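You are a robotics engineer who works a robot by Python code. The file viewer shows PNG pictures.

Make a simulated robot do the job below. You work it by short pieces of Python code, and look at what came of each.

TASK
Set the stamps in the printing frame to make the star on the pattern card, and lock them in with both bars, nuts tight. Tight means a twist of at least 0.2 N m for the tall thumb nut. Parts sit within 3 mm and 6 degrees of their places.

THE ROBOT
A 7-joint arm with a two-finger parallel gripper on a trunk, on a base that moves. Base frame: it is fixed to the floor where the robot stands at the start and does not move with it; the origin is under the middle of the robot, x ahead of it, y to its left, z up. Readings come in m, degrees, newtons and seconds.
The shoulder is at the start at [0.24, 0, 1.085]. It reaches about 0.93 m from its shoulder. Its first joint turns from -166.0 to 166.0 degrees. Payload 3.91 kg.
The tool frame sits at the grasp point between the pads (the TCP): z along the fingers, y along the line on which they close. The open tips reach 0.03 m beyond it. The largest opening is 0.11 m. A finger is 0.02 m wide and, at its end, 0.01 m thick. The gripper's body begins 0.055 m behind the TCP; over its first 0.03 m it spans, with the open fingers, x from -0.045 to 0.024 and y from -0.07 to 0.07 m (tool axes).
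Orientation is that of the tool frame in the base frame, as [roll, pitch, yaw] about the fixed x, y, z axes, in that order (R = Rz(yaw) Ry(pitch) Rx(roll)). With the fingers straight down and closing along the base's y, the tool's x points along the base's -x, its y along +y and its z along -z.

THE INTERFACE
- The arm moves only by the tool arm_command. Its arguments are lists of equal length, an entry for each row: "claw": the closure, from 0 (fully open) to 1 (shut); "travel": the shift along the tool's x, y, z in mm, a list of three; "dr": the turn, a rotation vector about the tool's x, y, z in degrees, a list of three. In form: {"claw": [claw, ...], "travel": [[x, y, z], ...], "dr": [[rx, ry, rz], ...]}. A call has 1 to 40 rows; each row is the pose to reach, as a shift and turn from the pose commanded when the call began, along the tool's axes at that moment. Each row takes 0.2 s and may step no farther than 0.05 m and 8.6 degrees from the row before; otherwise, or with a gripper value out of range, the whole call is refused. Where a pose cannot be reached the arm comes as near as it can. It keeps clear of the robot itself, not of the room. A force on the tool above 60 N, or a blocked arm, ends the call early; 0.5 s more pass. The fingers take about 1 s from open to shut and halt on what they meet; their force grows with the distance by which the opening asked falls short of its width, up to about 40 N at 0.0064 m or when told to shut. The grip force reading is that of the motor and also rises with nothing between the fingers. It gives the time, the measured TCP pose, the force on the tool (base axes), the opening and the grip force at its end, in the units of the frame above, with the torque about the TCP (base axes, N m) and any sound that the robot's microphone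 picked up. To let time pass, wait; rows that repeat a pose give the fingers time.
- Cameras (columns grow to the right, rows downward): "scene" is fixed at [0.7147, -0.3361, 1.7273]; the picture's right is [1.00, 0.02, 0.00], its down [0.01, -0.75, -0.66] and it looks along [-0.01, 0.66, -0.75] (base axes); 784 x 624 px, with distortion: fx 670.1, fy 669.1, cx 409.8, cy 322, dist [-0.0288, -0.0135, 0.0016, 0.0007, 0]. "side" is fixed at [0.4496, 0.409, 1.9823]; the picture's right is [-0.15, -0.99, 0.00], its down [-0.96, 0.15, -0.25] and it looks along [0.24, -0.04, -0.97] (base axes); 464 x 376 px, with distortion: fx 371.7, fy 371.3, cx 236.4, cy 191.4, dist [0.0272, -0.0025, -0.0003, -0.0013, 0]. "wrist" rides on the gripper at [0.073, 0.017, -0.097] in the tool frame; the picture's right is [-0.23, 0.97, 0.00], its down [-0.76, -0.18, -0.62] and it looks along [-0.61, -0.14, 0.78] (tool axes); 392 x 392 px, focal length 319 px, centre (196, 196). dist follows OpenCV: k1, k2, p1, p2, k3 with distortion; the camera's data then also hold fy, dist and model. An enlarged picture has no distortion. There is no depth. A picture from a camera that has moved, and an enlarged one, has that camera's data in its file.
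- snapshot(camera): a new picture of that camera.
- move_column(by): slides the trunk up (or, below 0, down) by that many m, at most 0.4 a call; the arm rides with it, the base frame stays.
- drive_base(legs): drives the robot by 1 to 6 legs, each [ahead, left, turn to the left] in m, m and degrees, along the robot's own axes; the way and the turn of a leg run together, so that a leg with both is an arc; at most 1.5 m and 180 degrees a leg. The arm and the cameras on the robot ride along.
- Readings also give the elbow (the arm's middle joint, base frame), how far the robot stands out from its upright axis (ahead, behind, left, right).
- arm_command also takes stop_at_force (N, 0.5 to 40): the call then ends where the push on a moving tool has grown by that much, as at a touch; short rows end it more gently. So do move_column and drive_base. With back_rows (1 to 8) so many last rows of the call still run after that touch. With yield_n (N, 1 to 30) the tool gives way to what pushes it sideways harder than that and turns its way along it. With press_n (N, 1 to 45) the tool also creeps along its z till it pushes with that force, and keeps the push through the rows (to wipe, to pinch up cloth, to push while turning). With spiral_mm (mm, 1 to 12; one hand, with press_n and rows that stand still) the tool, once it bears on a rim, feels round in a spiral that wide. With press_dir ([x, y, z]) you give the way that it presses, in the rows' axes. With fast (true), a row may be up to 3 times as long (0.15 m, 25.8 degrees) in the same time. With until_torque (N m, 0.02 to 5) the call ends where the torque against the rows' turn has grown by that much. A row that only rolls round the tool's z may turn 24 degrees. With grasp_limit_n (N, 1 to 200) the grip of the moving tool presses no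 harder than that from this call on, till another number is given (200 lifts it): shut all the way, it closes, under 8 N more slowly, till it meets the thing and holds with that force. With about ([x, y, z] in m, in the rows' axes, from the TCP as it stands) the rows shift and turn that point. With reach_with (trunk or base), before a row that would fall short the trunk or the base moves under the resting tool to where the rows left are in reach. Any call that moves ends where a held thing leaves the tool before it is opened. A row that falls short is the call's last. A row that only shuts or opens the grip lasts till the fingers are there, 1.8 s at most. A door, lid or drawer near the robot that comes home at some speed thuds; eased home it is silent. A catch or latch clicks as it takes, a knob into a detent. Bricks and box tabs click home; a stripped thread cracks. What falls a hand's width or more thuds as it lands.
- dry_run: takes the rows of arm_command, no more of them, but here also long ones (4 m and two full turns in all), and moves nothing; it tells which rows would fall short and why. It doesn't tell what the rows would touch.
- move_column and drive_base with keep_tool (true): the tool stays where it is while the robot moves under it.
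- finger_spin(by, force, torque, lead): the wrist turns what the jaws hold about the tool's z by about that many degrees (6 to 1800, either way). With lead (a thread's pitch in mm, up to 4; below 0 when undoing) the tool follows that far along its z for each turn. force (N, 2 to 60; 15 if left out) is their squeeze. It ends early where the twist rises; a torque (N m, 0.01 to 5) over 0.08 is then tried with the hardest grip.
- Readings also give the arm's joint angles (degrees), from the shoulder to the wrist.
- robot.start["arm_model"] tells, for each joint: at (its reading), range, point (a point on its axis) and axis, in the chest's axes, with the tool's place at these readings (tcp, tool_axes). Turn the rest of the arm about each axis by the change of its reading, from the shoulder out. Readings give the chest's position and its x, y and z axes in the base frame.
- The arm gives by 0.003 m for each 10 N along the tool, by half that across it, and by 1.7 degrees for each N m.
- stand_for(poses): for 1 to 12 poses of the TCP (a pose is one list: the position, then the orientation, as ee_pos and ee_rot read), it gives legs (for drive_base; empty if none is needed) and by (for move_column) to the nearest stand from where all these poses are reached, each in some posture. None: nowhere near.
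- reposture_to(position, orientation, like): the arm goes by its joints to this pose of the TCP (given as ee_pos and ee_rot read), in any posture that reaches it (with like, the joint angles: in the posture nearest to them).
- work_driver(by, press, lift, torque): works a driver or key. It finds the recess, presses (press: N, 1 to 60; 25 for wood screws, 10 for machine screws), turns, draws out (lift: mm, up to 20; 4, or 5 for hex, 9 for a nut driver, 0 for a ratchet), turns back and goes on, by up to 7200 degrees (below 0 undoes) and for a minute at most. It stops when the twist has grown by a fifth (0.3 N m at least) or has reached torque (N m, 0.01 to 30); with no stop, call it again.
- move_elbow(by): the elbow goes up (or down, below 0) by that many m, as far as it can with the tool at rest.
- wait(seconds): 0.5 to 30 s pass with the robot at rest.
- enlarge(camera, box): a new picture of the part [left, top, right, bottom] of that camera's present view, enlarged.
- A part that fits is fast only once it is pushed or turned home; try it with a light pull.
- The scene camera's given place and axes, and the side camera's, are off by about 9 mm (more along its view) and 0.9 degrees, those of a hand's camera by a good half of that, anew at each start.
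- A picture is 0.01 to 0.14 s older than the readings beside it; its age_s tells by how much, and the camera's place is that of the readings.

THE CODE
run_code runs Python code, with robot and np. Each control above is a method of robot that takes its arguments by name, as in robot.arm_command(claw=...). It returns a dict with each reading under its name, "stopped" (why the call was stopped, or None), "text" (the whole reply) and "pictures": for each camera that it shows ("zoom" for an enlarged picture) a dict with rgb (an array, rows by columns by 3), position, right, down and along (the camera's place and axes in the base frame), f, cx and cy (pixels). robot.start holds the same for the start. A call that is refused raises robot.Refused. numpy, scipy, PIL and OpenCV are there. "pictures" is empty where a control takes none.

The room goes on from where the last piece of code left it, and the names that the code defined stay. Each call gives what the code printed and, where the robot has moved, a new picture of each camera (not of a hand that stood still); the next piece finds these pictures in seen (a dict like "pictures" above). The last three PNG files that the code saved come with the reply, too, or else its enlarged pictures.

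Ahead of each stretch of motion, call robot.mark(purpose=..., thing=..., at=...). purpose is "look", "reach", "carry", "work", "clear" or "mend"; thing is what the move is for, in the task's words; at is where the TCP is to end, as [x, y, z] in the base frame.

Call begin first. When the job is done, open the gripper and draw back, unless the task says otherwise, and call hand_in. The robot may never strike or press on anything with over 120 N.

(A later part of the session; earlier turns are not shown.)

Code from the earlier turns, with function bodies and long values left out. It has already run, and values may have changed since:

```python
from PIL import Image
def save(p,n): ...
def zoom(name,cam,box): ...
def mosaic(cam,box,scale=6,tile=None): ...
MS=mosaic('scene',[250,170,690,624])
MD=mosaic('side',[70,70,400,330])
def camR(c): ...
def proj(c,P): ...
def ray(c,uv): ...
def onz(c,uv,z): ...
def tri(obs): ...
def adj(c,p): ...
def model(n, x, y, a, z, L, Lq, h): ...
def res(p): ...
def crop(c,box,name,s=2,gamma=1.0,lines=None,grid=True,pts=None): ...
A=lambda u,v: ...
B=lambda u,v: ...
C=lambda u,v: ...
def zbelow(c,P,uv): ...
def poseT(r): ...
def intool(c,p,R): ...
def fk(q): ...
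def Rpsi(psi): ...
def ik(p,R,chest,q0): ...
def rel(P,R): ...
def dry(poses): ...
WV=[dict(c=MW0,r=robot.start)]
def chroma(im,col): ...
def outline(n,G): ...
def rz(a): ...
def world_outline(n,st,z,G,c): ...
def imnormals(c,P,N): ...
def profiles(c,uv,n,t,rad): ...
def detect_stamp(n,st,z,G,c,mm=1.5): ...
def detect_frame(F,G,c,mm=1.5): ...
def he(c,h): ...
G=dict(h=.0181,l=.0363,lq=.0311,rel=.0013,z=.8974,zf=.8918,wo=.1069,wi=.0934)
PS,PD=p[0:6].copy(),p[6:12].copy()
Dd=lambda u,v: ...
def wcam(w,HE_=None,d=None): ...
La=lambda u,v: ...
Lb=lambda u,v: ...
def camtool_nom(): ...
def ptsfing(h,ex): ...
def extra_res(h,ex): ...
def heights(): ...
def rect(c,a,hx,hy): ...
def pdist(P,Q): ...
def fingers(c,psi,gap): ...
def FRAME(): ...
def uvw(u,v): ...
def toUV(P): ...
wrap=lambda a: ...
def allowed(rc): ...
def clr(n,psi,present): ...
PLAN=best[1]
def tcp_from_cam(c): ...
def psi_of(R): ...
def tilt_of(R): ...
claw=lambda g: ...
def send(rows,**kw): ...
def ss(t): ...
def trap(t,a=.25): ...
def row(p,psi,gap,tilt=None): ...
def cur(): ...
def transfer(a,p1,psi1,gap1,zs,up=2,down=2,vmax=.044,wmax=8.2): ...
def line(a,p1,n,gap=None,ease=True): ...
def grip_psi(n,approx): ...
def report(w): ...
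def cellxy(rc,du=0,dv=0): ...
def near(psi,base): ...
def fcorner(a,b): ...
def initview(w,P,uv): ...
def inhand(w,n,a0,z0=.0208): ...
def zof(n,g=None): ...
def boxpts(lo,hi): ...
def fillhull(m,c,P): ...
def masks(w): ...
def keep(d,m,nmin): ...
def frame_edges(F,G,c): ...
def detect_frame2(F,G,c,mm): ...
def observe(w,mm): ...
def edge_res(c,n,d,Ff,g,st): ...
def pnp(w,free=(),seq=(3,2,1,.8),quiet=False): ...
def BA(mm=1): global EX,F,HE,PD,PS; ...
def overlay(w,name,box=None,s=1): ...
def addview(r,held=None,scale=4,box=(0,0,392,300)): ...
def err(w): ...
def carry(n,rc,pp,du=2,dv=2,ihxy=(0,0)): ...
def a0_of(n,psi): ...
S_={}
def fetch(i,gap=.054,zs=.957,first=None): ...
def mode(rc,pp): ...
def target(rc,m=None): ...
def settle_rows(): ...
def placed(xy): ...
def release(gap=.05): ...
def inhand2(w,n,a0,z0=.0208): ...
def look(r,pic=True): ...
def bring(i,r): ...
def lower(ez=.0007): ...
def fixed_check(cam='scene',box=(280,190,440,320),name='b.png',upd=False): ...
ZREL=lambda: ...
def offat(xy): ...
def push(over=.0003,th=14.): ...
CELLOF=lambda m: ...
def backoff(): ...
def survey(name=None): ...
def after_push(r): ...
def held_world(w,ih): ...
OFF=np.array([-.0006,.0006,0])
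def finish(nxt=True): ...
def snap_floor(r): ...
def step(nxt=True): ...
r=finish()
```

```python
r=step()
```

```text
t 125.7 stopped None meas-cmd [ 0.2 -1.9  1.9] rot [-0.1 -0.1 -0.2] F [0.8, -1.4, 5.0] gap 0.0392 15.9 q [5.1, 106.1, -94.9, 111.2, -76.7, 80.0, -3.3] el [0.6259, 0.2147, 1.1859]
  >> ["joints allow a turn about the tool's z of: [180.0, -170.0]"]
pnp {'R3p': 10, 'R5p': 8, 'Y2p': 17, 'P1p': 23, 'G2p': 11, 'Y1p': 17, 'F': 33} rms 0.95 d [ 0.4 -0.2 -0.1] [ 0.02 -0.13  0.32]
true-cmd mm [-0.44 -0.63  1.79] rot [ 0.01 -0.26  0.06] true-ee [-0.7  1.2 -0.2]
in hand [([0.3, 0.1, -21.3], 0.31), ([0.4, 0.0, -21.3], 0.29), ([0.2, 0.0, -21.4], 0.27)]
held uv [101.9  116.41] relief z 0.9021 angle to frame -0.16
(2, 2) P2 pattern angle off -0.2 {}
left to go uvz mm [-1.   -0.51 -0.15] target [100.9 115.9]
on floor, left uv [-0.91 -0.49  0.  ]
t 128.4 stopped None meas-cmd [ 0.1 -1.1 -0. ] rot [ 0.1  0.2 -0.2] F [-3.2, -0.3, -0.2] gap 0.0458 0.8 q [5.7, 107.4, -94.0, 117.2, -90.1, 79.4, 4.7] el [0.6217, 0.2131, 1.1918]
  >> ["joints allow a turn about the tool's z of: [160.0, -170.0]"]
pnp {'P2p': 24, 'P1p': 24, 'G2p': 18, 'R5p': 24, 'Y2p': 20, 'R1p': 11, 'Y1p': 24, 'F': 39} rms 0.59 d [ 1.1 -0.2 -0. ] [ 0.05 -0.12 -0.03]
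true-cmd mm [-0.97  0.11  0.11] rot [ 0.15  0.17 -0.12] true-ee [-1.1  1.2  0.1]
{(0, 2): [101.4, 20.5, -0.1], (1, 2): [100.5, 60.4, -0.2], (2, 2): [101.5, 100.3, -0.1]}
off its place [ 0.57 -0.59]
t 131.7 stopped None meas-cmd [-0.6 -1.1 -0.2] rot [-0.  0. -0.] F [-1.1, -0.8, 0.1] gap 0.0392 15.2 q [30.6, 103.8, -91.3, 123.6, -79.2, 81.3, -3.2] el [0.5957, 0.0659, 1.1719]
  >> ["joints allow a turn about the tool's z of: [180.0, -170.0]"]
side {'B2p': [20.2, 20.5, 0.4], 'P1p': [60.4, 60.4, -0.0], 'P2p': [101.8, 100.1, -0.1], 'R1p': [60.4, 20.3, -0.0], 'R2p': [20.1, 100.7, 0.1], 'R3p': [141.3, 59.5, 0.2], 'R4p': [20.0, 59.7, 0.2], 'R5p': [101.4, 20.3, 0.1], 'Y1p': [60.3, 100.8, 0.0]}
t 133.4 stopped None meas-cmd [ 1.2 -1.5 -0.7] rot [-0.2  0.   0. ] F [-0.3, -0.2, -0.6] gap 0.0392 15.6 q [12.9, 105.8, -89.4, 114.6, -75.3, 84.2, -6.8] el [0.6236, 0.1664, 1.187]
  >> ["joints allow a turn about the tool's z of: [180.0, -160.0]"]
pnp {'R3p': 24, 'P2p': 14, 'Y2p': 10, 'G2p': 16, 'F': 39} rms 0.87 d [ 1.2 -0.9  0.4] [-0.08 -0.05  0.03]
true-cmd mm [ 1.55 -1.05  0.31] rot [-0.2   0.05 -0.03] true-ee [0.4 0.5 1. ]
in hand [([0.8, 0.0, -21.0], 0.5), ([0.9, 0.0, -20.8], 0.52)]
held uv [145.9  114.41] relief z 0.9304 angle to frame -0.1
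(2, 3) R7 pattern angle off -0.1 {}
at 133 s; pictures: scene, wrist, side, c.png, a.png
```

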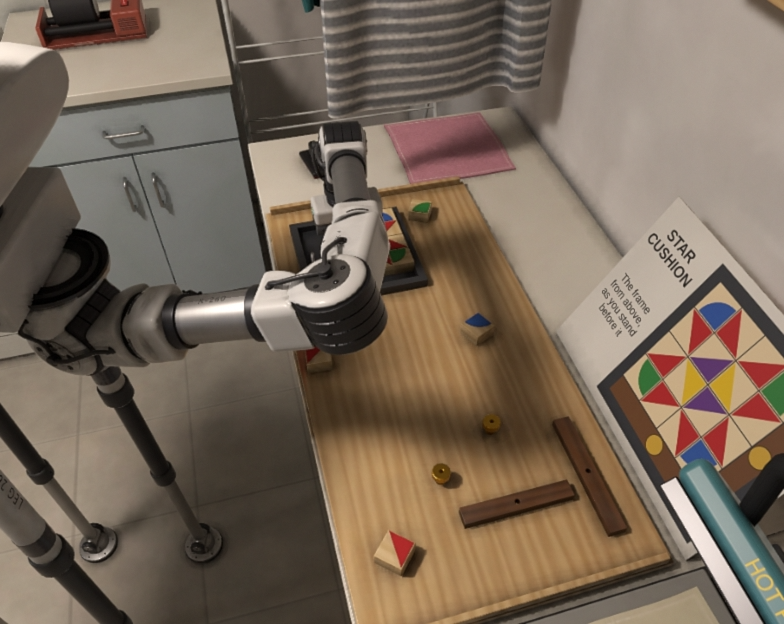

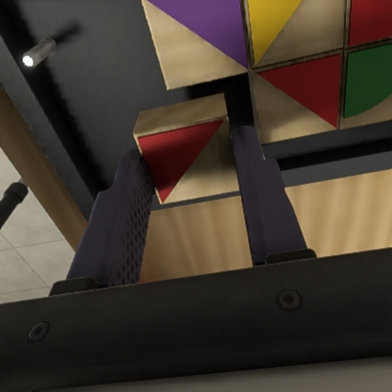

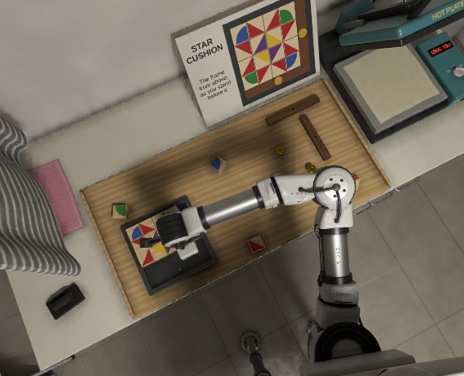

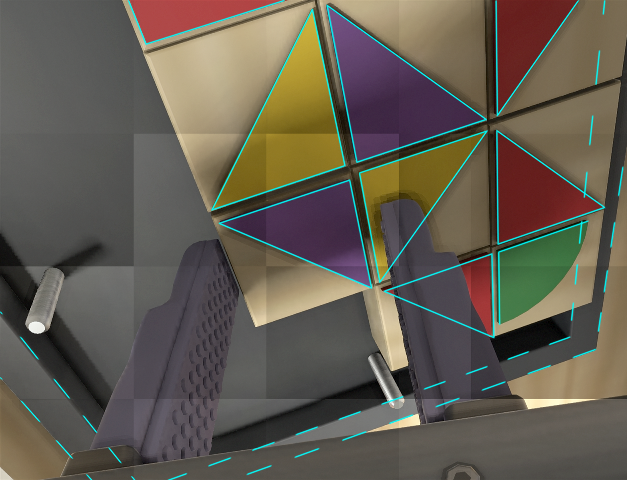

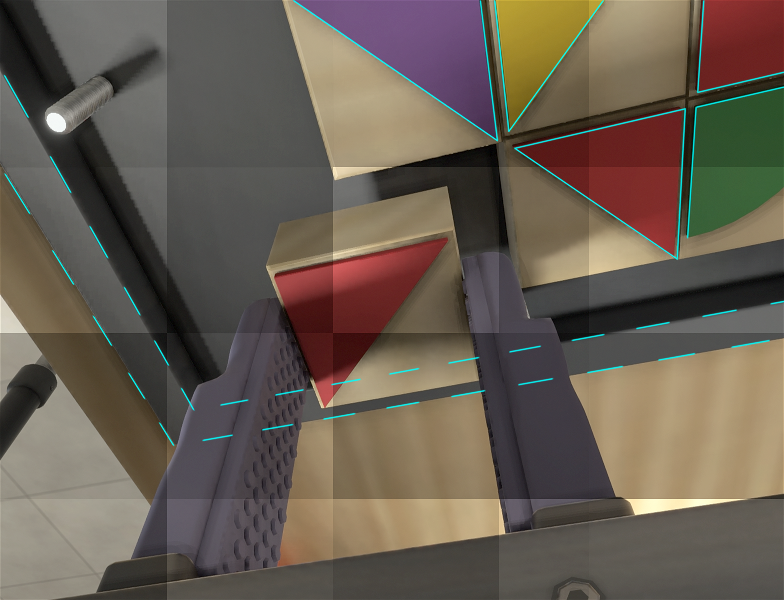

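```python
OVER=.0005
r=step()
```

```text
t 134.7 stopped None meas-cmd [-0.6 -1.8  1.3] rot [-0.2 -0.2 -0.1] F [0.9, -2.5, 8.0] gap 0.0392 15.6 q [11.7, 104.0, -92.5, 115.3, -78.3, 82.0, -5.3] el [0.6297, 0.1763, 1.1695]
  >> ["joints allow a turn about the tool's z of: [180.0, -160.0]"]
pnp {'R3p': 24, 'P2p': 21, 'Y2p': 14, 'G2p': 9, 'F': 43} rms 0.96 d [ 1.3 -1.3 -1.4] [ 0.11 -0.    0.03]
true-cmd mm [-0.23 -1.96  1.25] rot [ 0.04 -0.02 -0.09] true-ee [ 0.4 -0.2 -0. ]
in hand [([0.8, 0.0, -21.0], 0.5), ([0.9, 0.0, -20.8], 0.52), ([0.8, 0.1, -20.7], 0.58)]
held uv [141.5  117.83] relief z 0.9016 angle to frame -0.14
(2, 3) R7 pattern angle off -0.1 {}
left to go uvz mm [-0.24 -1.93  0.31] target [141.3 115.9]
on floor, left uv [ 0.16 -1.82  0.  ]
t 137.6 stopped None meas-cmd [ 0.3 -1.9  0.9] rot [ 0.1  0.  -0.1] F [-0.2, -0.4, -0.5] gap 0.0452 0.9 q [12.7, 108.2, -93.3, 121.8, -90.2, 77.9, 2.3] el [0.6215, 0.1728, 1.1972]
  >> ["joints allow a turn about the tool's z of: [170.0, -170.0]"]
pnp {'R3p': 19, 'P2p': 8, 'R7p': 18, 'G2p': 26, 'R5p': 19, 'Y2p': 15, 'F': 44} rms 0.51 d [ 0.4 -0.6 -0.4] [ 0.03  0.01 -0.08]
true-cmd mm [ 0.03 -0.6  -0.24] rot [ 0.14  0.12 -0.04] true-ee [-0.3  1.3 -1.1]
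{(0, 3): [141.4, 20.3, -0.1], (1, 3): [140.8, 60.2, 0.1], (2, 3): [140.5, 100.1, 0.0]}
off its place [-0.63 -0.82]
t 142.0 stopped None meas-cmd [ 0.6 -1.1  0.9] rot [-0.1  0.1 -0.2] F [0.2, 0.9, 0.3] gap 0.0392 15.1 q [-20.2, 96.8, -95.3, 58.5, -81.3, 89.1, -92.5] el [0.6034, 0.3669, 1.1234]
  >> ["joints allow a turn about the tool's z of: [270.0, -80.0]"]
side {'B2p': [20.2, 20.4, 0.4], 'P1p': [60.4, 60.5, -0.1], 'P2p': [100.2, 100.1, -0.1], 'R1p': [60.4, 20.3, -0.0], 'R2p': [20.1, 100.7, 0.1], 'R3p': [141.3, 59.5, 0.1], 'R4p': [20.0, 59.7, 0.2], 'R5p': [101.4, 20.3, 0.1], 'R7p': [140.9, 100.4, -0.1]}
t 144.4 stopped None meas-cmd [-0.6 -0.1 -1.3] rot [ 0.2  0.2 -0.1] F [-0.9, -0.3, -0.2] gap 0.0391 14.1 q [-6.6, 101.6, -88.7, 105.2, -78.3, 88.0, -86.1] el [0.6226, 0.2892, 1.1605]
  >> ["joints allow a turn about the tool's z of: [260.0, -80.0]"]
pnp {'R7p': 18, 'P1p': 13, 'R1p': 8, 'R4p': 22, 'F': 54} rms 0.63 d [-0.8 -0.3  0.3] [ 0.06 -0.04  0.15]
true-cmd mm [-0.75 -0.46 -0.6 ] rot [0.17 0.29 0.11] true-ee [-0.1 -0.4  0.7]
in hand [([-0.7, 0.1, -22.3], 0.64), ([-0.4, -0.0, -21.8], 0.65)]
held uv [ 23.68 144.39] relief z 0.9283 angle to frame 0.27
(3, 0) G1 pattern angle off 0.3 {}
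at 144 s; pictures: scene, wrist, side, c.png, a.png
```

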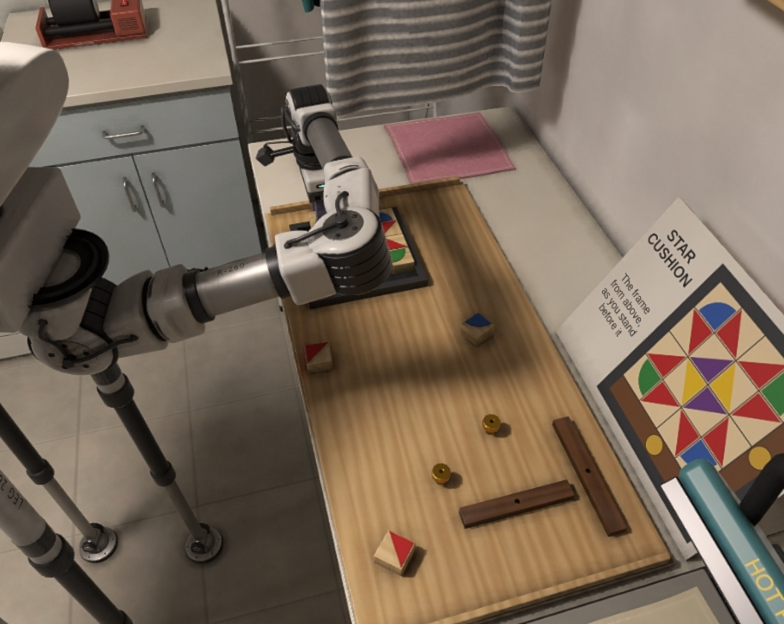

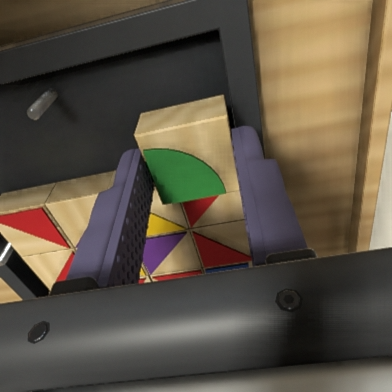

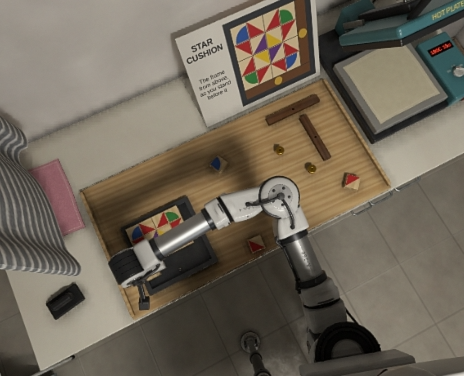

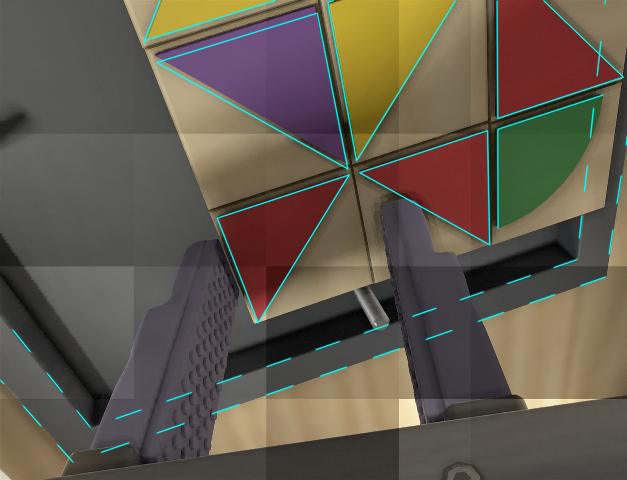

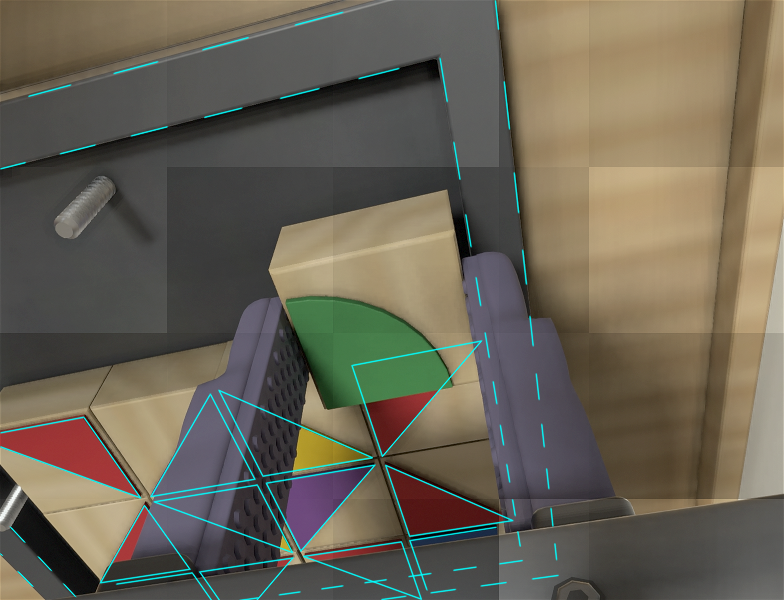

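```python
def offat(xy):
    return np.array([.0002,.0003,-.0008])
_lower=lower
def step(nxt=True,ez=.001):
    i=S_['i']; rc,n,pk,pp=PLAN[i]; m=mode(rc,pp)
    r=lower(ez); snap_floor(r); lim=.0028 if m else .0018
    if not(np.abs(S_['d']).max()<lim and np.linalg.norm(r['ft_force'])<10): overlay(S_['w'],'a.png',s=.6); print('CHECK'); return r
    return finish(nxt)
r=step()
```

```text
t 145.7 stopped None meas-cmd [ 0.6 -0.2  1.3] rot [ 0.   0.2 -0.1] F [-0.9, -2.0, 5.9] gap 0.0391 14.3 q [-7.3, 99.8, -91.3, 104.6, -80.7, 86.4, -86.2] el [0.6268, 0.2909, 1.1467]
  >> ["joints allow a turn about the tool's z of: [260.0, -80.0]"]
pnp {'R2p': 14, 'R7p': 12, 'F': 34} rms 0.67 d [-1.2  0.2  0.8] [-0.05 -0.    0.08]
true-cmd mm [-0.27 -0.95  1.59] rot [-0.17  0.18  0.01] true-ee [-0.9 -0.7  0.3]
in hand [([-0.7, 0.1, -22.3], 0.64), ([-0.4, -0.0, -21.8], 0.65), ([-0.5, 0.1, -22.0], 0.64)]
held uv [ 21.16 140.86] relief z 0.9026 angle to frame 0.13
(3, 0) G1 pattern angle off 0.1 {}
left to go uvz mm [-0.76  0.29 -0.61] target [ 20.4 141.2]
on floor, left uv [-0.81  0.49  0.  ]
t 146.9 stopped None meas-cmd [ 0.5 -0.1  1.2] rot [-0.   0.1 -0.2] F [0.0, 0.4, 0.7] gap 0.0501 0.0 q [-7.3, 99.8, -91.2, 104.7, -80.7, 86.3, -86.1] el [0.6248, 0.2945, 1.145]
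  >> ['mean force: [0.04, -0.39, 0.2]', "joints allow a turn about the tool's z of: [260.0, -80.0]"]
t 151.2 stopped None meas-cmd [ 0.1 -0.1 -0.5] rot [0.2 0.  0.1] F [-0.1, 0.6, 1.9] gap 0.0394 14.9 q [47.9, 96.1, -84.7, 141.6, -81.9, 88.3, -99.9] el [0.5447, -0.0278, 1.1244]
  >> ["joints allow a turn about the tool's z of: [270.0, -70.0]"]
side {'B2p': [20.2, 20.5, 0.5], 'G1p': [20.1, 140.1, -0.3], 'P1p': [60.4, 60.5, -0.0], 'P2p': [100.3, 100.0, -0.1], 'R1p': [60.4, 20.3, -0.0], 'R2p': [20.1, 100.4, -0.0], 'R3p': [141.3, 59.6, 0.2], 'R4p': [20.0, 59.6, 0.2], 'R5p': [101.4, 20.3, 0.1], 'R7p': [140.9, 100.4, -0.1]}
t 154.8 stopped None meas-cmd [-0.5  1.  -1.1] rot [0.2 0.2 0. ] F [0.2, 0.1, 0.8] gap 0.0394 16.0 q [0.3, 109.0, -92.0, 112.7, -73.0, 80.8, 2.8] el [0.6188, 0.2471, 1.2]
  >> ["joints allow a turn about the tool's z of: [170.0, -170.0]"]
pnp {'R3p': 13, 'P2p': 19, 'G1p': 23, 'R2p': 19, 'Y2p': 17, 'P1p': 15, 'Y1p': 21, 'F': 35} rms 0.8 d [ 0.4 -0.8 -0.6] [-0.09 -0.28 -0.06]
true-cmd mm [-1.59  0.5  -0.72] rot [0.18 0.04 0.15] true-ee [-1.1 -0.5  0.4]
in hand [([2.0, 0.1, -20.2], 0.73), ([1.6, 0.0, -20.7], 0.32)]
held uv [ 63.34 157.06] relief z 0.9296 angle to frame 0.8
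(3, 1) R8 pattern angle off 0.8 {}
at 155 s; pictures: scene, wrist, side, a.png
```

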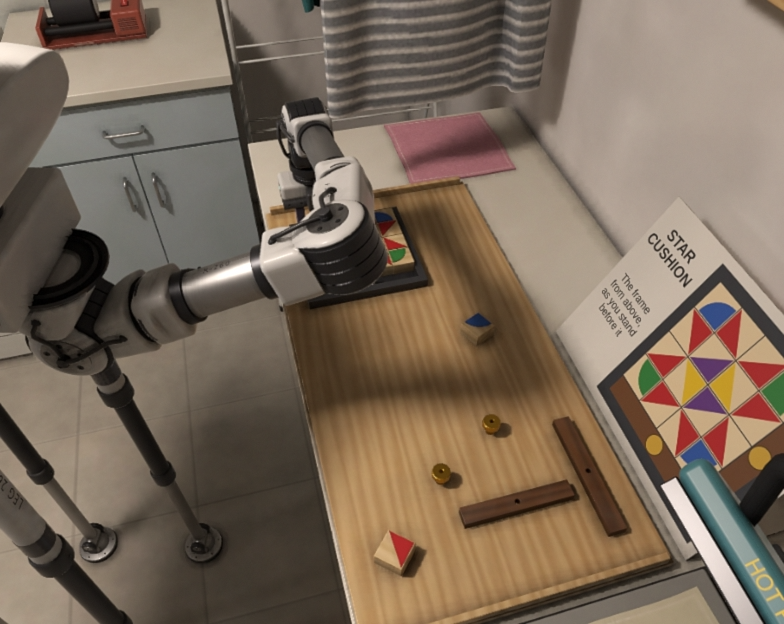

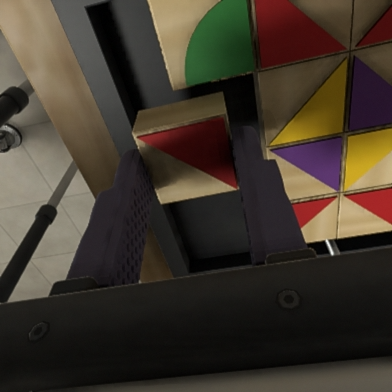

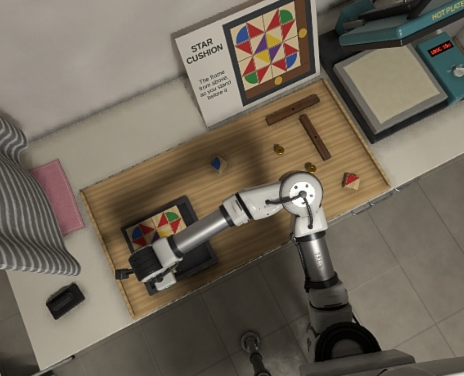

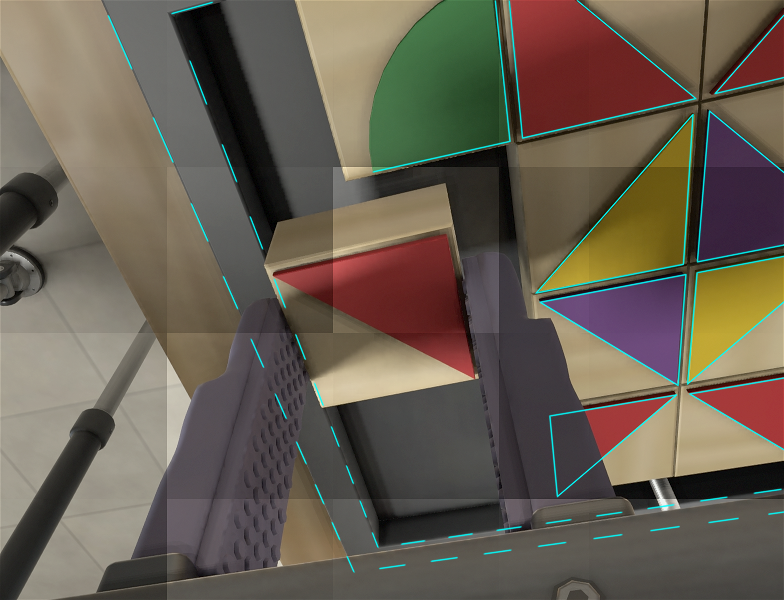

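```python
OVER=.0001
r=step()
```

```text
t 156.1 stopped None meas-cmd [ 1.  -1.8  0.3] rot [ 0.  -0.1 -0.3] F [0.4, -2.8, 5.0] gap 0.0394 16.2 q [-0.7, 107.2, -95.1, 112.9, -76.0, 78.8, 3.9] el [0.6233, 0.2513, 1.1902]
  >> ["joints allow a turn about the tool's z of: [170.0, -170.0]"]
pnp {'P2p': 17, 'G1p': 20, 'R2p': 22, 'Y2p': 12, 'P1p': 9, 'Y1p': 17, 'F': 29} rms 0.85 d [ 0.2 -1.2 -1. ] [-0.02 -0.15  0.08]
true-cmd mm [-0.05 -0.29  0.71] rot [ 0.19 -0.15 -0.1 ] true-ee [-1.1  1.5  0.4]
in hand [([2.0, 0.1, -20.2], 0.73), ([1.6, 0.0, -20.7], 0.32), ([1.5, 0.0, -20.7], 0.29)]
held uv [ 61.96 154.87] relief z 0.9016 angle to frame 0.32
(3, 1) R8 pattern angle off 0.3 {}
left to go uvz mm [-1.31  1.28  0.35] target [ 60.6 156.2]
on floor, left uv [-0.9   1.39  0.  ]
t 158.8 stopped None meas-cmd [-1.2 -0.2  1. ] rot [-0.  -0.  -0.3] F [0.0, 0.5, -0.5] gap 0.0453 0.0 q [-1.3, 109.0, -94.8, 118.9, -89.3, 79.8, 13.1] el [0.6207, 0.255, 1.2002]
  >> ["joints allow a turn about the tool's z of: [160.0, -180.0]"]
pnp {'R8p': 24, 'R3p': 19, 'G1p': 26, 'P1p': 24, 'G2p': 12, 'R4p': 12, 'R2p': 24, 'R5p': 9, 'Y2p': 18, 'Y1p': 13, 'F': 26} rms 0.72 d [-0.3 -0.8 -0. ] [-0.1  -0.14  0.06]
true-cmd mm [-1.2   0.65 -0.3 ] rot [-0.13 -0.08 -0.18] true-ee [ 0.   0.9 -1.3]
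{(0, 1): [60.4, 20.3, -0.0], (1, 1): [60.4, 60.2, 0.1], (2, 1): [59.5, 99.9, 0.2], (3, 1): [60.7, 141.9, -0.1]}
off its place [0.05 0.71]
t 164.8 stopped None meas-cmd [-1.  -0.6  0.3] rot [-0.  -0.1 -0. ] F [-0.3, 0.6, 0.6] gap 0.0392 16.1 q [82.2, 96.9, -89.0, 112.0, -83.3, 88.2, -35.4] el [0.3594, -0.1369, 1.1295]
  >> ["joints allow a turn about the tool's z of: [210.0, -130.0]"]
side {'B2p': [20.2, 20.4, 0.4], 'G1p': [20.2, 140.1, -0.2], 'P1p': [60.4, 60.4, 0.1], 'P2p': [100.3, 100.0, -0.1], 'R1p': [60.4, 20.3, 0.1], 'R2p': [20.2, 100.5, 0.0], 'R3p': [141.3, 59.5, 0.2], 'R4p': [20.0, 59.7, 0.2], 'R5p': [101.4, 20.3, 0.1], 'R7p': [140.9, 100.4, -0.1], 'R8p': [61.1, 141.6, -0.1], 'Y1p': [60.3, 100.4, -0.0]}
t 168.8 stopped None meas-cmd [-1.   0.3 -1. ] rot [0.2 0.2 0. ] F [0.4, -0.1, -0.1] gap 0.0392 16.3 q [8.7, 108.6, -90.6, 116.8, -73.5, 81.0, 88.8] el [0.6193, 0.1959, 1.201]
  >> ["joints allow a turn about the tool's z of: [90.0, -260.0]"]
pnp {'R8p': 24, 'P2p': 20, 'G1p': 19, 'R2p': 8, 'R7p': 23, 'Y1p': 23, 'F': 46} rms 0.79 d [-1.3 -2.3 -0.2] [ 0.12 -0.04 -0.06]
true-cmd mm [-2.5  0.6 -0.8] rot [ 0.39 -0.04  0.09] true-ee [-1.5  0.3  0.2]
in hand [([0.1, -0.1, -20.6], 0.8), ([-0.1, 0.0, -21.0], 0.23)]
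held uv [115.08 145.59] relief z 0.9292 angle to frame 0.07
(3, 2) R6 pattern angle off 0.1 {}
at 169 s; pictures: scene, wrist, side, c.png, a.png
```

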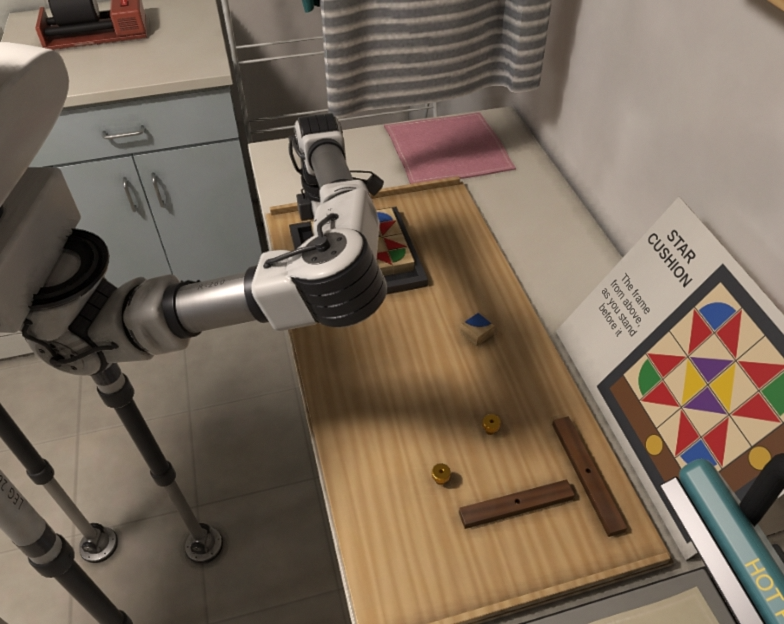

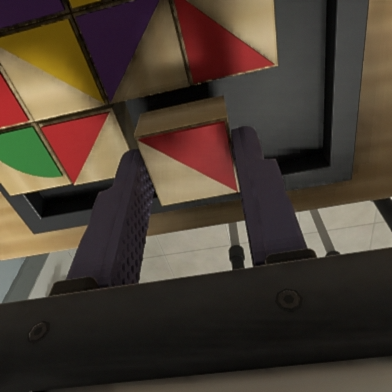

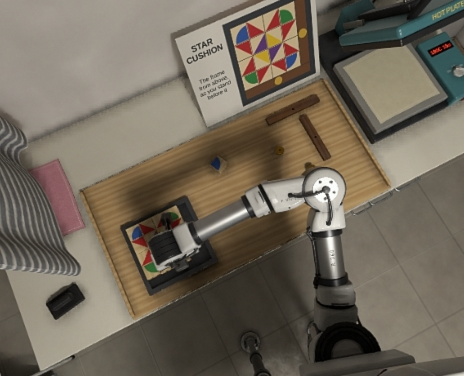

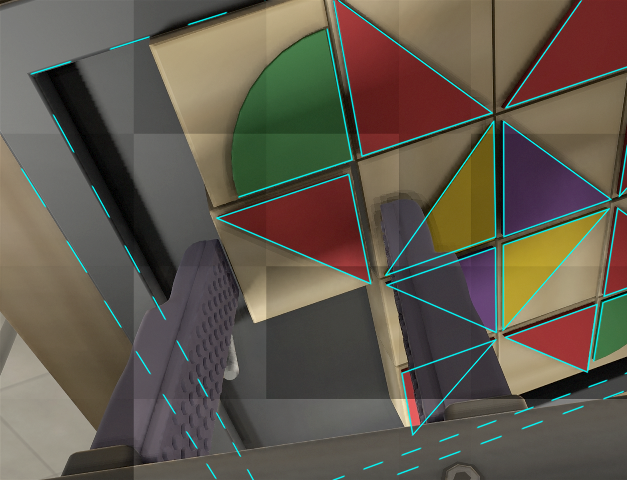

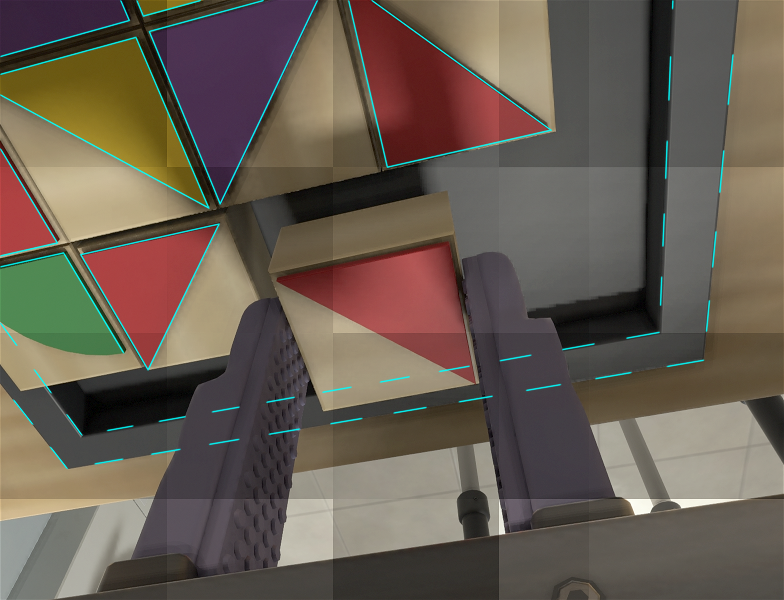

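```python
OVER=.0009
r=step()
```

```text
t 170.1 stopped None meas-cmd [-0.7  0.1  2.6] rot [0.2 0.2 0.1] F [-1.9, 0.0, 0.4] gap 0.0392 16.4 q [8.2, 106.8, -93.8, 116.6, -76.3, 79.1, 88.6] el [0.6228, 0.1945, 1.1892]
  >> ["joints allow a turn about the tool's z of: [90.0, -260.0]"]
pnp {'R8p': 24, 'P2p': 24, 'G1p': 13, 'Y2p': 10, 'R7p': 19, 'Y1p': 18, 'F': 54} rms 0.87 d [-1.3 -2.2 -0.4] [0.08 0.01 0.11]
true-cmd mm [-1.58  1.44  1.47] rot [0.29 0.04 0.34] true-ee [-0.9  1.4 -1.2]
in hand [([0.1, -0.1, -20.6], 0.8), ([-0.1, 0.0, -21.0], 0.23), ([-0.2, 0.0, -21.2], 0.19)]
held uv [115.64 140.13] relief z 0.9023 angle to frame 0.23
(3, 2) R6 pattern angle off 0.2 {}
left to go uvz mm [ 0.49  1.02 -0.39] target [116.1 141.2]
t 172.4 stopped None meas-cmd [-0.4 -1.8 -0.3] rot [-0.1 -0.1  0.1] F [-0.3, -0.7, 0.3] gap 0.0452 0.1 q [15.1, 102.1, -90.1, 120.5, -78.8, 70.0, 86.8] el [0.6243, 0.1556, 1.162]
  >> ["joints allow a turn about the tool's z of: [90.0, -260.0]"]
pnp {'R8p': 14, 'P2p': 24, 'G1p': 23, 'R6p': 24, 'R7p': 24, 'P1p': 11, 'R2p': 24, 'Y2p': 8, 'Y1p': 24, 'F': 30} rms 0.69 d [-0.1 -1.7  0.2] [0.09 0.01 0.13]
true-cmd mm [ 0.06 -1.04 -0.49] rot [-0.12 -0.17  0.3 ] true-ee [ 0.4  0.7 -0.2]
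{(3, 0): [20.6, 140.3, 0.5], (3, 1): [60.4, 141.4, 0.4], (3, 2): [102.3, 140.6, 0.4]}
off its place [ 1.44 -0.54]
t 177.1 stopped None meas-cmd [ 0.1 -0.4  1.2] rot [ 0.2  0.1 -0.2] F [-0.5, 0.6, 1.0] gap 0.0394 15.0 q [24.0, 99.3, -93.8, 87.5, -80.5, 86.5, 20.3] el [0.6149, 0.1015, 1.1417]
  >> ["joints allow a turn about the tool's z of: [160.0, -190.0]"]
side {'B2p': [20.2, 20.5, 0.5], 'P1p': [60.4, 60.4, 0.1], 'P2p': [100.4, 100.0, 0.1], 'R1p': [60.4, 20.3, 0.0], 'R2p': [20.2, 100.4, -0.0], 'R3p': [141.3, 59.6, 0.2], 'R4p': [20.0, 59.6, 0.3], 'R5p': [101.4, 20.3, 0.1], 'R6p': [102.3, 140.8, 0.1], 'R7p': [141.0, 100.4, -0.1], 'R8p': [60.4, 141.6, 0.2]}
t 180.0 stopped None meas-cmd [-2.5 -0.8  0.4] rot [-0.  -0.  -0.1] F [-0.6, 0.3, -0.9] gap 0.0394 15.1 q [15.7, 109.2, -89.4, 120.8, -73.1, 81.0, 86.0] el [0.6191, 0.1535, 1.2057]
  >> ["joints allow a turn about the tool's z of: [90.0, -260.0]"]
pnp {'R8p': 11, 'P2p': 20, 'R6p': 20, 'R7p': 24, 'F': 34} rms 0.71 d [-1.4 -0.3  0.5] [ 0.01  0.07 -0.05]
true-cmd mm [-3.26  0.07 -0.21] rot [-0.14 -0.1   0.02] true-ee [-0.7  0.9 -0.6]
in hand [([-0.5, -0.0, -21.8], 0.38), ([-0.6, -0.0, -22.0], 0.39)]
held uv [155.91 146.39] relief z 0.9289 angle to frame 0.01
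(3, 3) B1 pattern angle off 0.0 {}
at 180 s; pictures: scene, wrist, side, c.png, a.png
```

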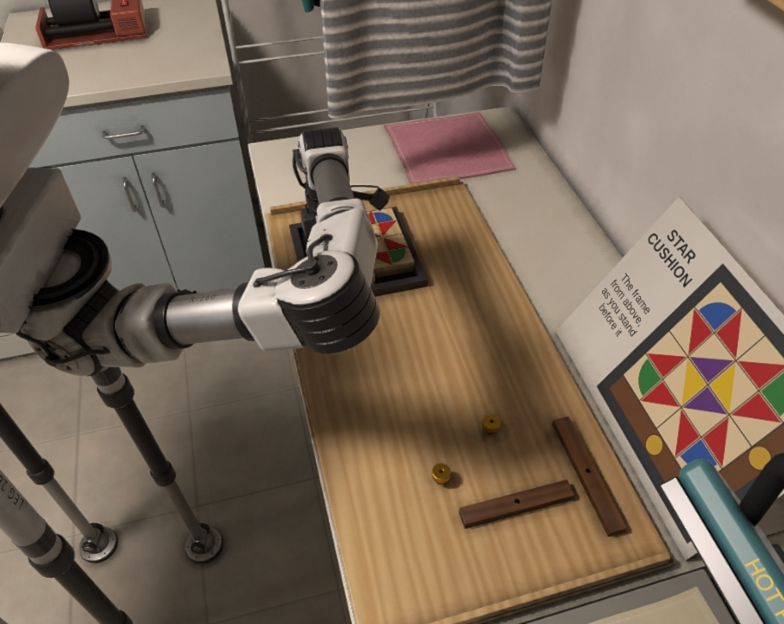

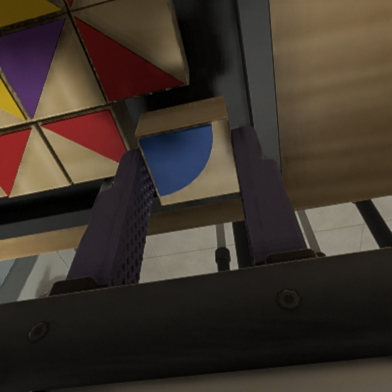

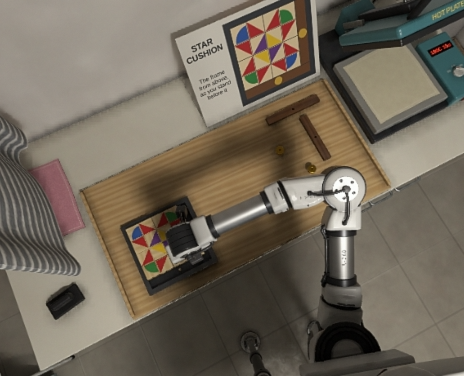

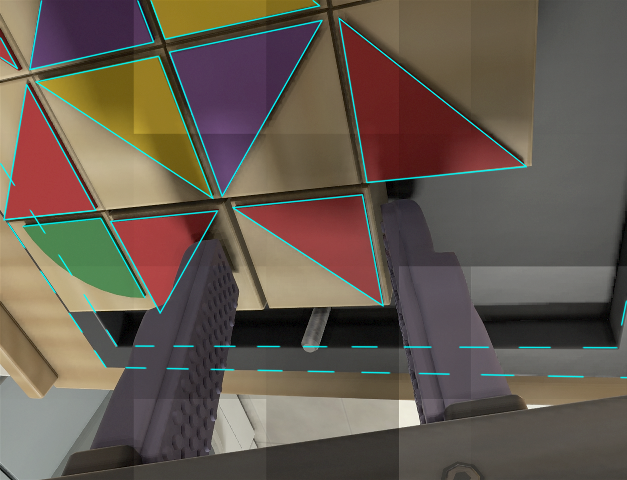

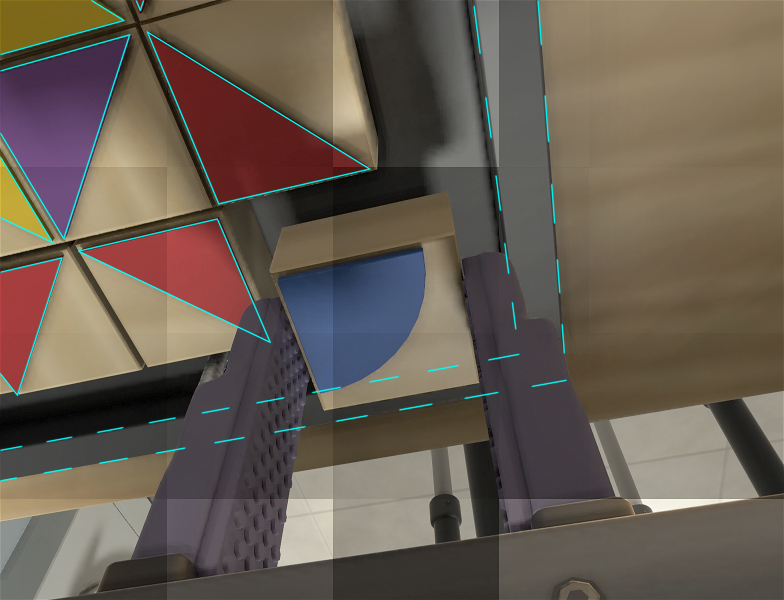

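```python
S_['top'][:2]+=(OFF[:2]-S_['e'][:2])*.45
OVER=.002
r=step(nxt=False)
```

```text
t 181.3 stopped None meas-cmd [-1.5 -0.8  2.1] rot [-0.1 -0.  -0. ] F [-0.4, 0.3, 2.2] gap 0.0394 15.2 q [15.1, 107.4, -92.9, 120.7, -76.3, 79.0, 85.9] el [0.6192, 0.1588, 1.19]
  >> ["joints allow a turn about the tool's z of: [90.0, -260.0]"]
pnp {'P2p': 13, 'R6p': 14, 'R7p': 16, 'F': 41} rms 0.83 d [-1.3 -2.9  1.3] [ 0.02 -0.03  0.01]
true-cmd mm [-1.07  0.18  1.25] rot [-0.08 -0.18  0.19] true-ee [ 0.5  1.  -0.8]
in hand [([-0.5, -0.0, -21.8], 0.38), ([-0.6, -0.0, -22.0], 0.39), ([-0.7, -0.0, -22.1], 0.37)]
held uv [157.71 140.27] relief z 0.9021 angle to frame 0.17
(3, 3) B1 pattern angle off 0.2 {}
left to go uvz mm [-0.41  0.88 -0.16] target [157.3 141.2]
on floor, left uv [-0.43  0.97  0.  ]
t 183.6 stopped None meas-cmd [-1.1 -1.   1.6] rot [ 0.  -0.   0.1] F [0.0, -0.4, 0.8] gap 0.045 0.5 q [21.6, 101.2, -88.9, 123.9, -78.6, 70.8, 83.7] el [0.6209, 0.1157, 1.1563]
  >> ["joints allow a turn about the tool's z of: [90.0, -250.0]"]
pnp {'R8p': 24, 'P2p': 24, 'G1p': 11, 'R6p': 19, 'R7p': 24, 'Y2p': 11, 'B1p': 26, 'Y1p': 15, 'F': 56} rms 0.62 d [ 0.1 -1.8 -0.8] [0.03 0.01 0.04]
true-cmd mm [-0.8  -1.09 -0.47] rot [ 0.12 -0.13  0.07] true-ee [ 0.3 -0.  -2.1]
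{(3, 0): [20.7, 140.0, 0.5], (3, 1): [60.4, 141.3, 0.3], (3, 2): [100.4, 140.7, 0.1], (3, 3): [140.4, 140.6, 0.3]}
off its place [-0.8  -0.53]
at 184 s; pictures: scene, wrist, side, c.png
```

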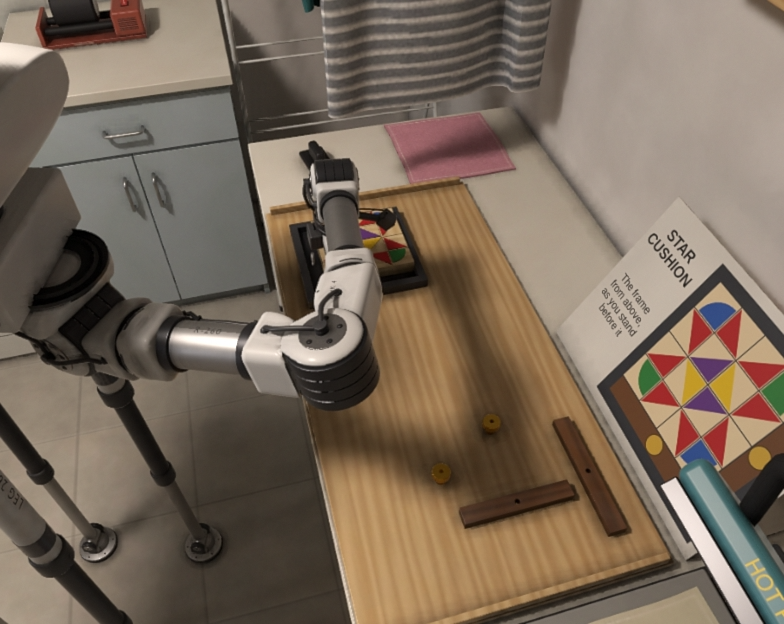

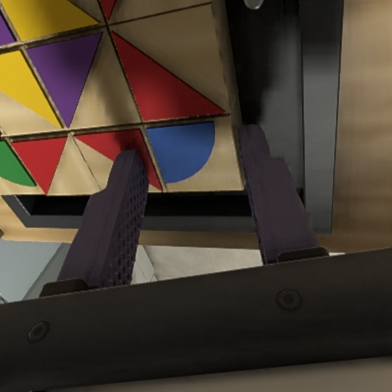

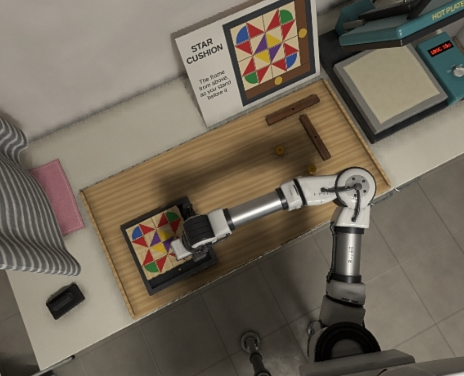

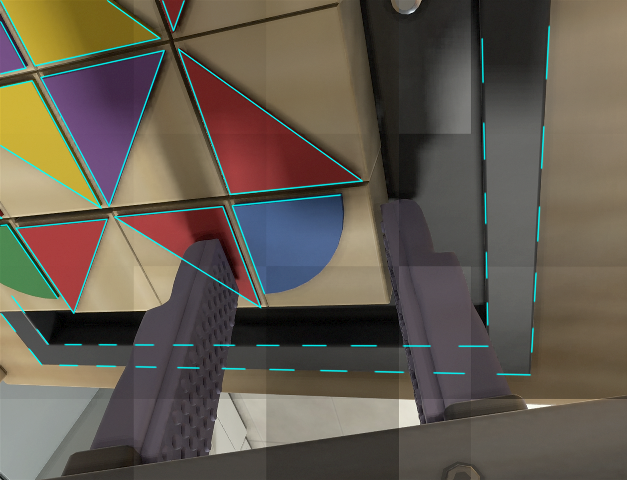

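```python
cS,cD=adj(MS,PS),adj(MD,PD)
T=heights()
zb=(T['h1'][2]+T['h2'][2])/2
b1=[onz(cS,C(*q),zb) for q in [(84,120),(265,75),(978,1432),(778,1488)]]
b2=[onz(cS,B(414,1197),zb),onz(cS,C(247,838),zb),onz(cS,C(340,1028),zb),onz(cS,B(486,1402),zb)]
for Q,h in ((b1,C(507,734)),(b2,B(1113,1123))):
    print([(np.linalg.norm(Q[(i+1)%4]-Q[i]).round(4),np.degrees(np.arctan2(*(Q[(i+1)%4]-Q[i])[1::-1])).round(2)) for i in range(4)],'centre',np.mean(Q,0),'hole',onz(cS,h,zb))
print(zbelow(cS,b1[3],C(750,1538)),zbelow(cS,b2[3],B(478,1453)))
c1=wcam(WV[1])
STUD={'N':tri([(cS,A(343,612)),(cD,Dd(948,1187)),(c1,(890,385))]),'R':tri([(cS,A(1072,857)),(cD,Dd(1127,553)),(c1,(806,739))])}
for n,P in STUD.items(): print(n,P,toUV(P),proj(c1,P))
print(G)
for n,(cam,box) in dict(a=('scene',[478,410,504,436]),b=('scene',[505,490,531,514])).items(): pass
im=[crop(cS,[1990,1765,2080,1855],None,6,.5,grid=False),crop(cS,[1560,1945,1650,2035],None,6,.5,grid=False)]
Image.fromarray(np.hstack(im)).save('a.png')
```

```text
wall 0.8896415005895759 floor 0.8766280297229899 board 0.8713194646995227 0.8715246899120433
stamp bottom 0.8724421931727683
stamp bottom 0.8735186636056435
stamp bottom 0.8730259723674563
o_fl [0.6598 0.7184 0.8899]
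o_fr [0.7253 0.5141 0.89  ]
o_nr [0.5214 0.4478 0.8898]
o_nl [0.4551 0.6535 0.8885]
i_fl [0.6504 0.7017 0.8894]
i_fr [0.7085 0.5216 0.8912]
i_nr [0.5299 0.4651 0.8902]
i_nl [0.4724 0.6441 0.8895]
studN [0.5133 0.5575 0.904 ]
studR [0.6268 0.5102 0.9036]
nut1 [0.8253 0.2125 0.898 ]
nut2 [0.7512 0.1264 0.898 ]
h1 [0.9607 0.1431 0.8854]
h2 [0.8567 0.0918 0.8849]
[(np.float64(0.0248), np.float64(18.32)), (np.float64(0.1864), np.float64(-72.08)), (np.float64(0.0246), np.float64(-162.2)), (np.float64(0.1862), np.float64(108.0))] centre [0.961  0.1429 0.8851] hole [0.9614 0.1432 0.8851]
[(np.float64(0.1597), np.float64(17.96)), (np.float64(0.0252), np.float64(-71.97)), (np.float64(0.1599), np.float64(-161.96)), (np.float64(0.0254), np.float64(107.59))] centre [0.8568 0.0915 0.8851] hole [0.8568 0.0914 0.8851]
(np.float64(0.8721542826620539), array([0.1, 0.1])) (np.float64(0.8721893063516785), array([-0.4, -0.1]))
N [0.5136 0.5592 0.9035] [ 94.1175 175.0154] [889.8144 384.8003]
R [0.6278 0.5111 0.9033] [175.0886  81.1186] [805.8989 740.5464]
{'h': np.float64(0.01846091240149067), 'l': np.float64(0.03692178109404438), 'lq': np.float64(0.03133022187613618), 'rel': np.float64(0.001181536244153457), 'z': np.float64(0.8964852030923701), 'zf': np.float64(0.889341500589576), 'wo': np.float64(0.10768567591185176), 'wi': np.float64(0.09420892888580856), 'fl': np.float64(0.005453636695090355)}
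at 184 s; pictures: a.png
```

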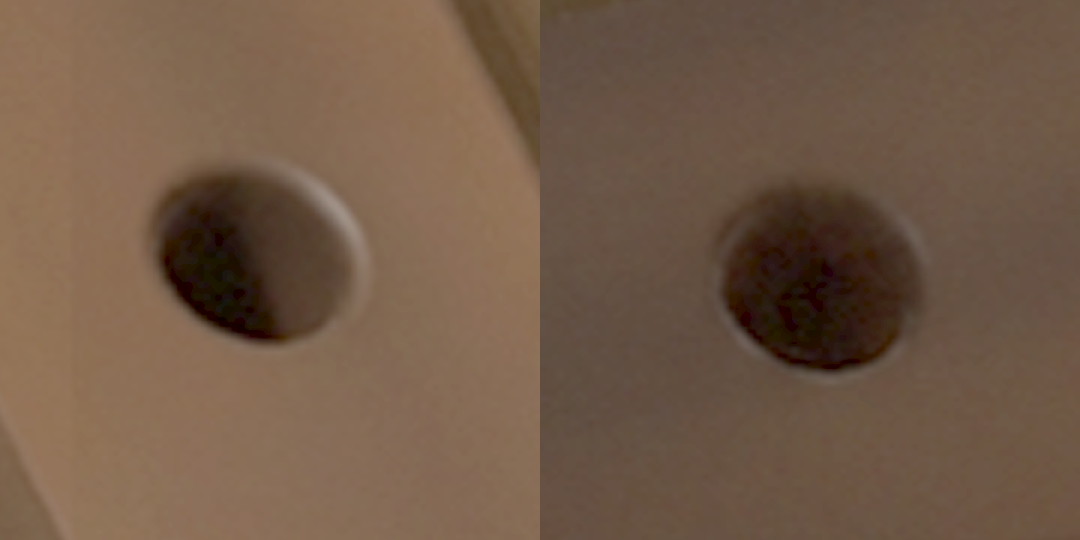

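```python
BAR={'s':dict(c=np.array([.8568,.0915]),a=17.98,L=.1602,W=.025),'l':dict(c=np.array([.9611,.1430]),a=107.95,L=.1866,W=.025)}
ZB=.8851
b=BAR['s']; H=np.r_[b['c'],ZB+.03+.010]-[.0002,.0003,0]
pre=backoff(); rows=pre+transfer(pre[-1],H+[0,0,.003],b['a'],.038,.957,up=2,down=1)+[row(H,b['a'],.038)]
robot.mark(purpose='reach',thing='short bar',at=[*b['c'],round(ZB+.03-.005,4)])
r=send(rows); survey('b.png')
w=addview(r)
def barlines(b,z=ZB):
    Q=[np.r_[q,z] for q in rect(b['c'],np.radians(b['a']),b['L']/2,b['W']/2)]; L=[]
    for i in range(4):
        n=12 if i%2==0 else 2
        L+=[(Q[i]+(Q[(i+1)%4]-Q[i])*j/n,Q[i]+(Q[(i+1)%4]-Q[i])*(j+.5)/n) for j in range(n)]
    return L+circ(np.r_[b['c'],z],.004)
def circ(P,rad,n=24): 
    Q=[P+rad*np.array([np.cos(t),np.sin(t),0]) for t in np.arange(n+1)*2*np.pi/n]; return [(Q[i],Q[i+1]) for i in range(0,n,2)]
def front(c,L): return [l for l in L if min((q-c['position'])@c['along'] for q in l)>.03]
c=wcam(w); crop(c,[0,0,1568,1200],'a.png',1,.6,lines=front(c,barlines(b)+circ(T['nut2'],.013)+circ(T['nut1'],.013)));
```

```text
t 187.8 stopped None meas-cmd [-0.7 -0.6  2. ] rot [ 0.2  0.1 -0.2] F [-0.2, 0.4, -1.1] gap 0.0379 0.1 q [52.8, 97.8, -92.4, 81.3, -81.7, 88.8, 10.5] el [0.5208, -0.0504, 1.1341]
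  >> ["joints allow a turn about the tool's z of: [160.0, -180.0]"]
side {'B1p': [140.3, 140.9, 0.5], 'B2p': [20.2, 20.5, 0.5], 'P1p': [60.4, 60.4, 0.1], 'P2p': [100.4, 100.0, 0.1], 'R1p': [60.4, 20.3, 0.0], 'R2p': [20.2, 100.4, 0.0], 'R3p': [141.3, 59.6, 0.1], 'R4p': [20.0, 59.7, 0.2], 'R5p': [101.4, 20.3, 0.1], 'R6p': [100.2, 141.0, 0.0], 'R7p': [141.0, 100.4, -0.1], 'R8p': [60.3, 141.6, 0.1]}
at 188 s; pictures: scene, wrist, side, b.png, a.png
```

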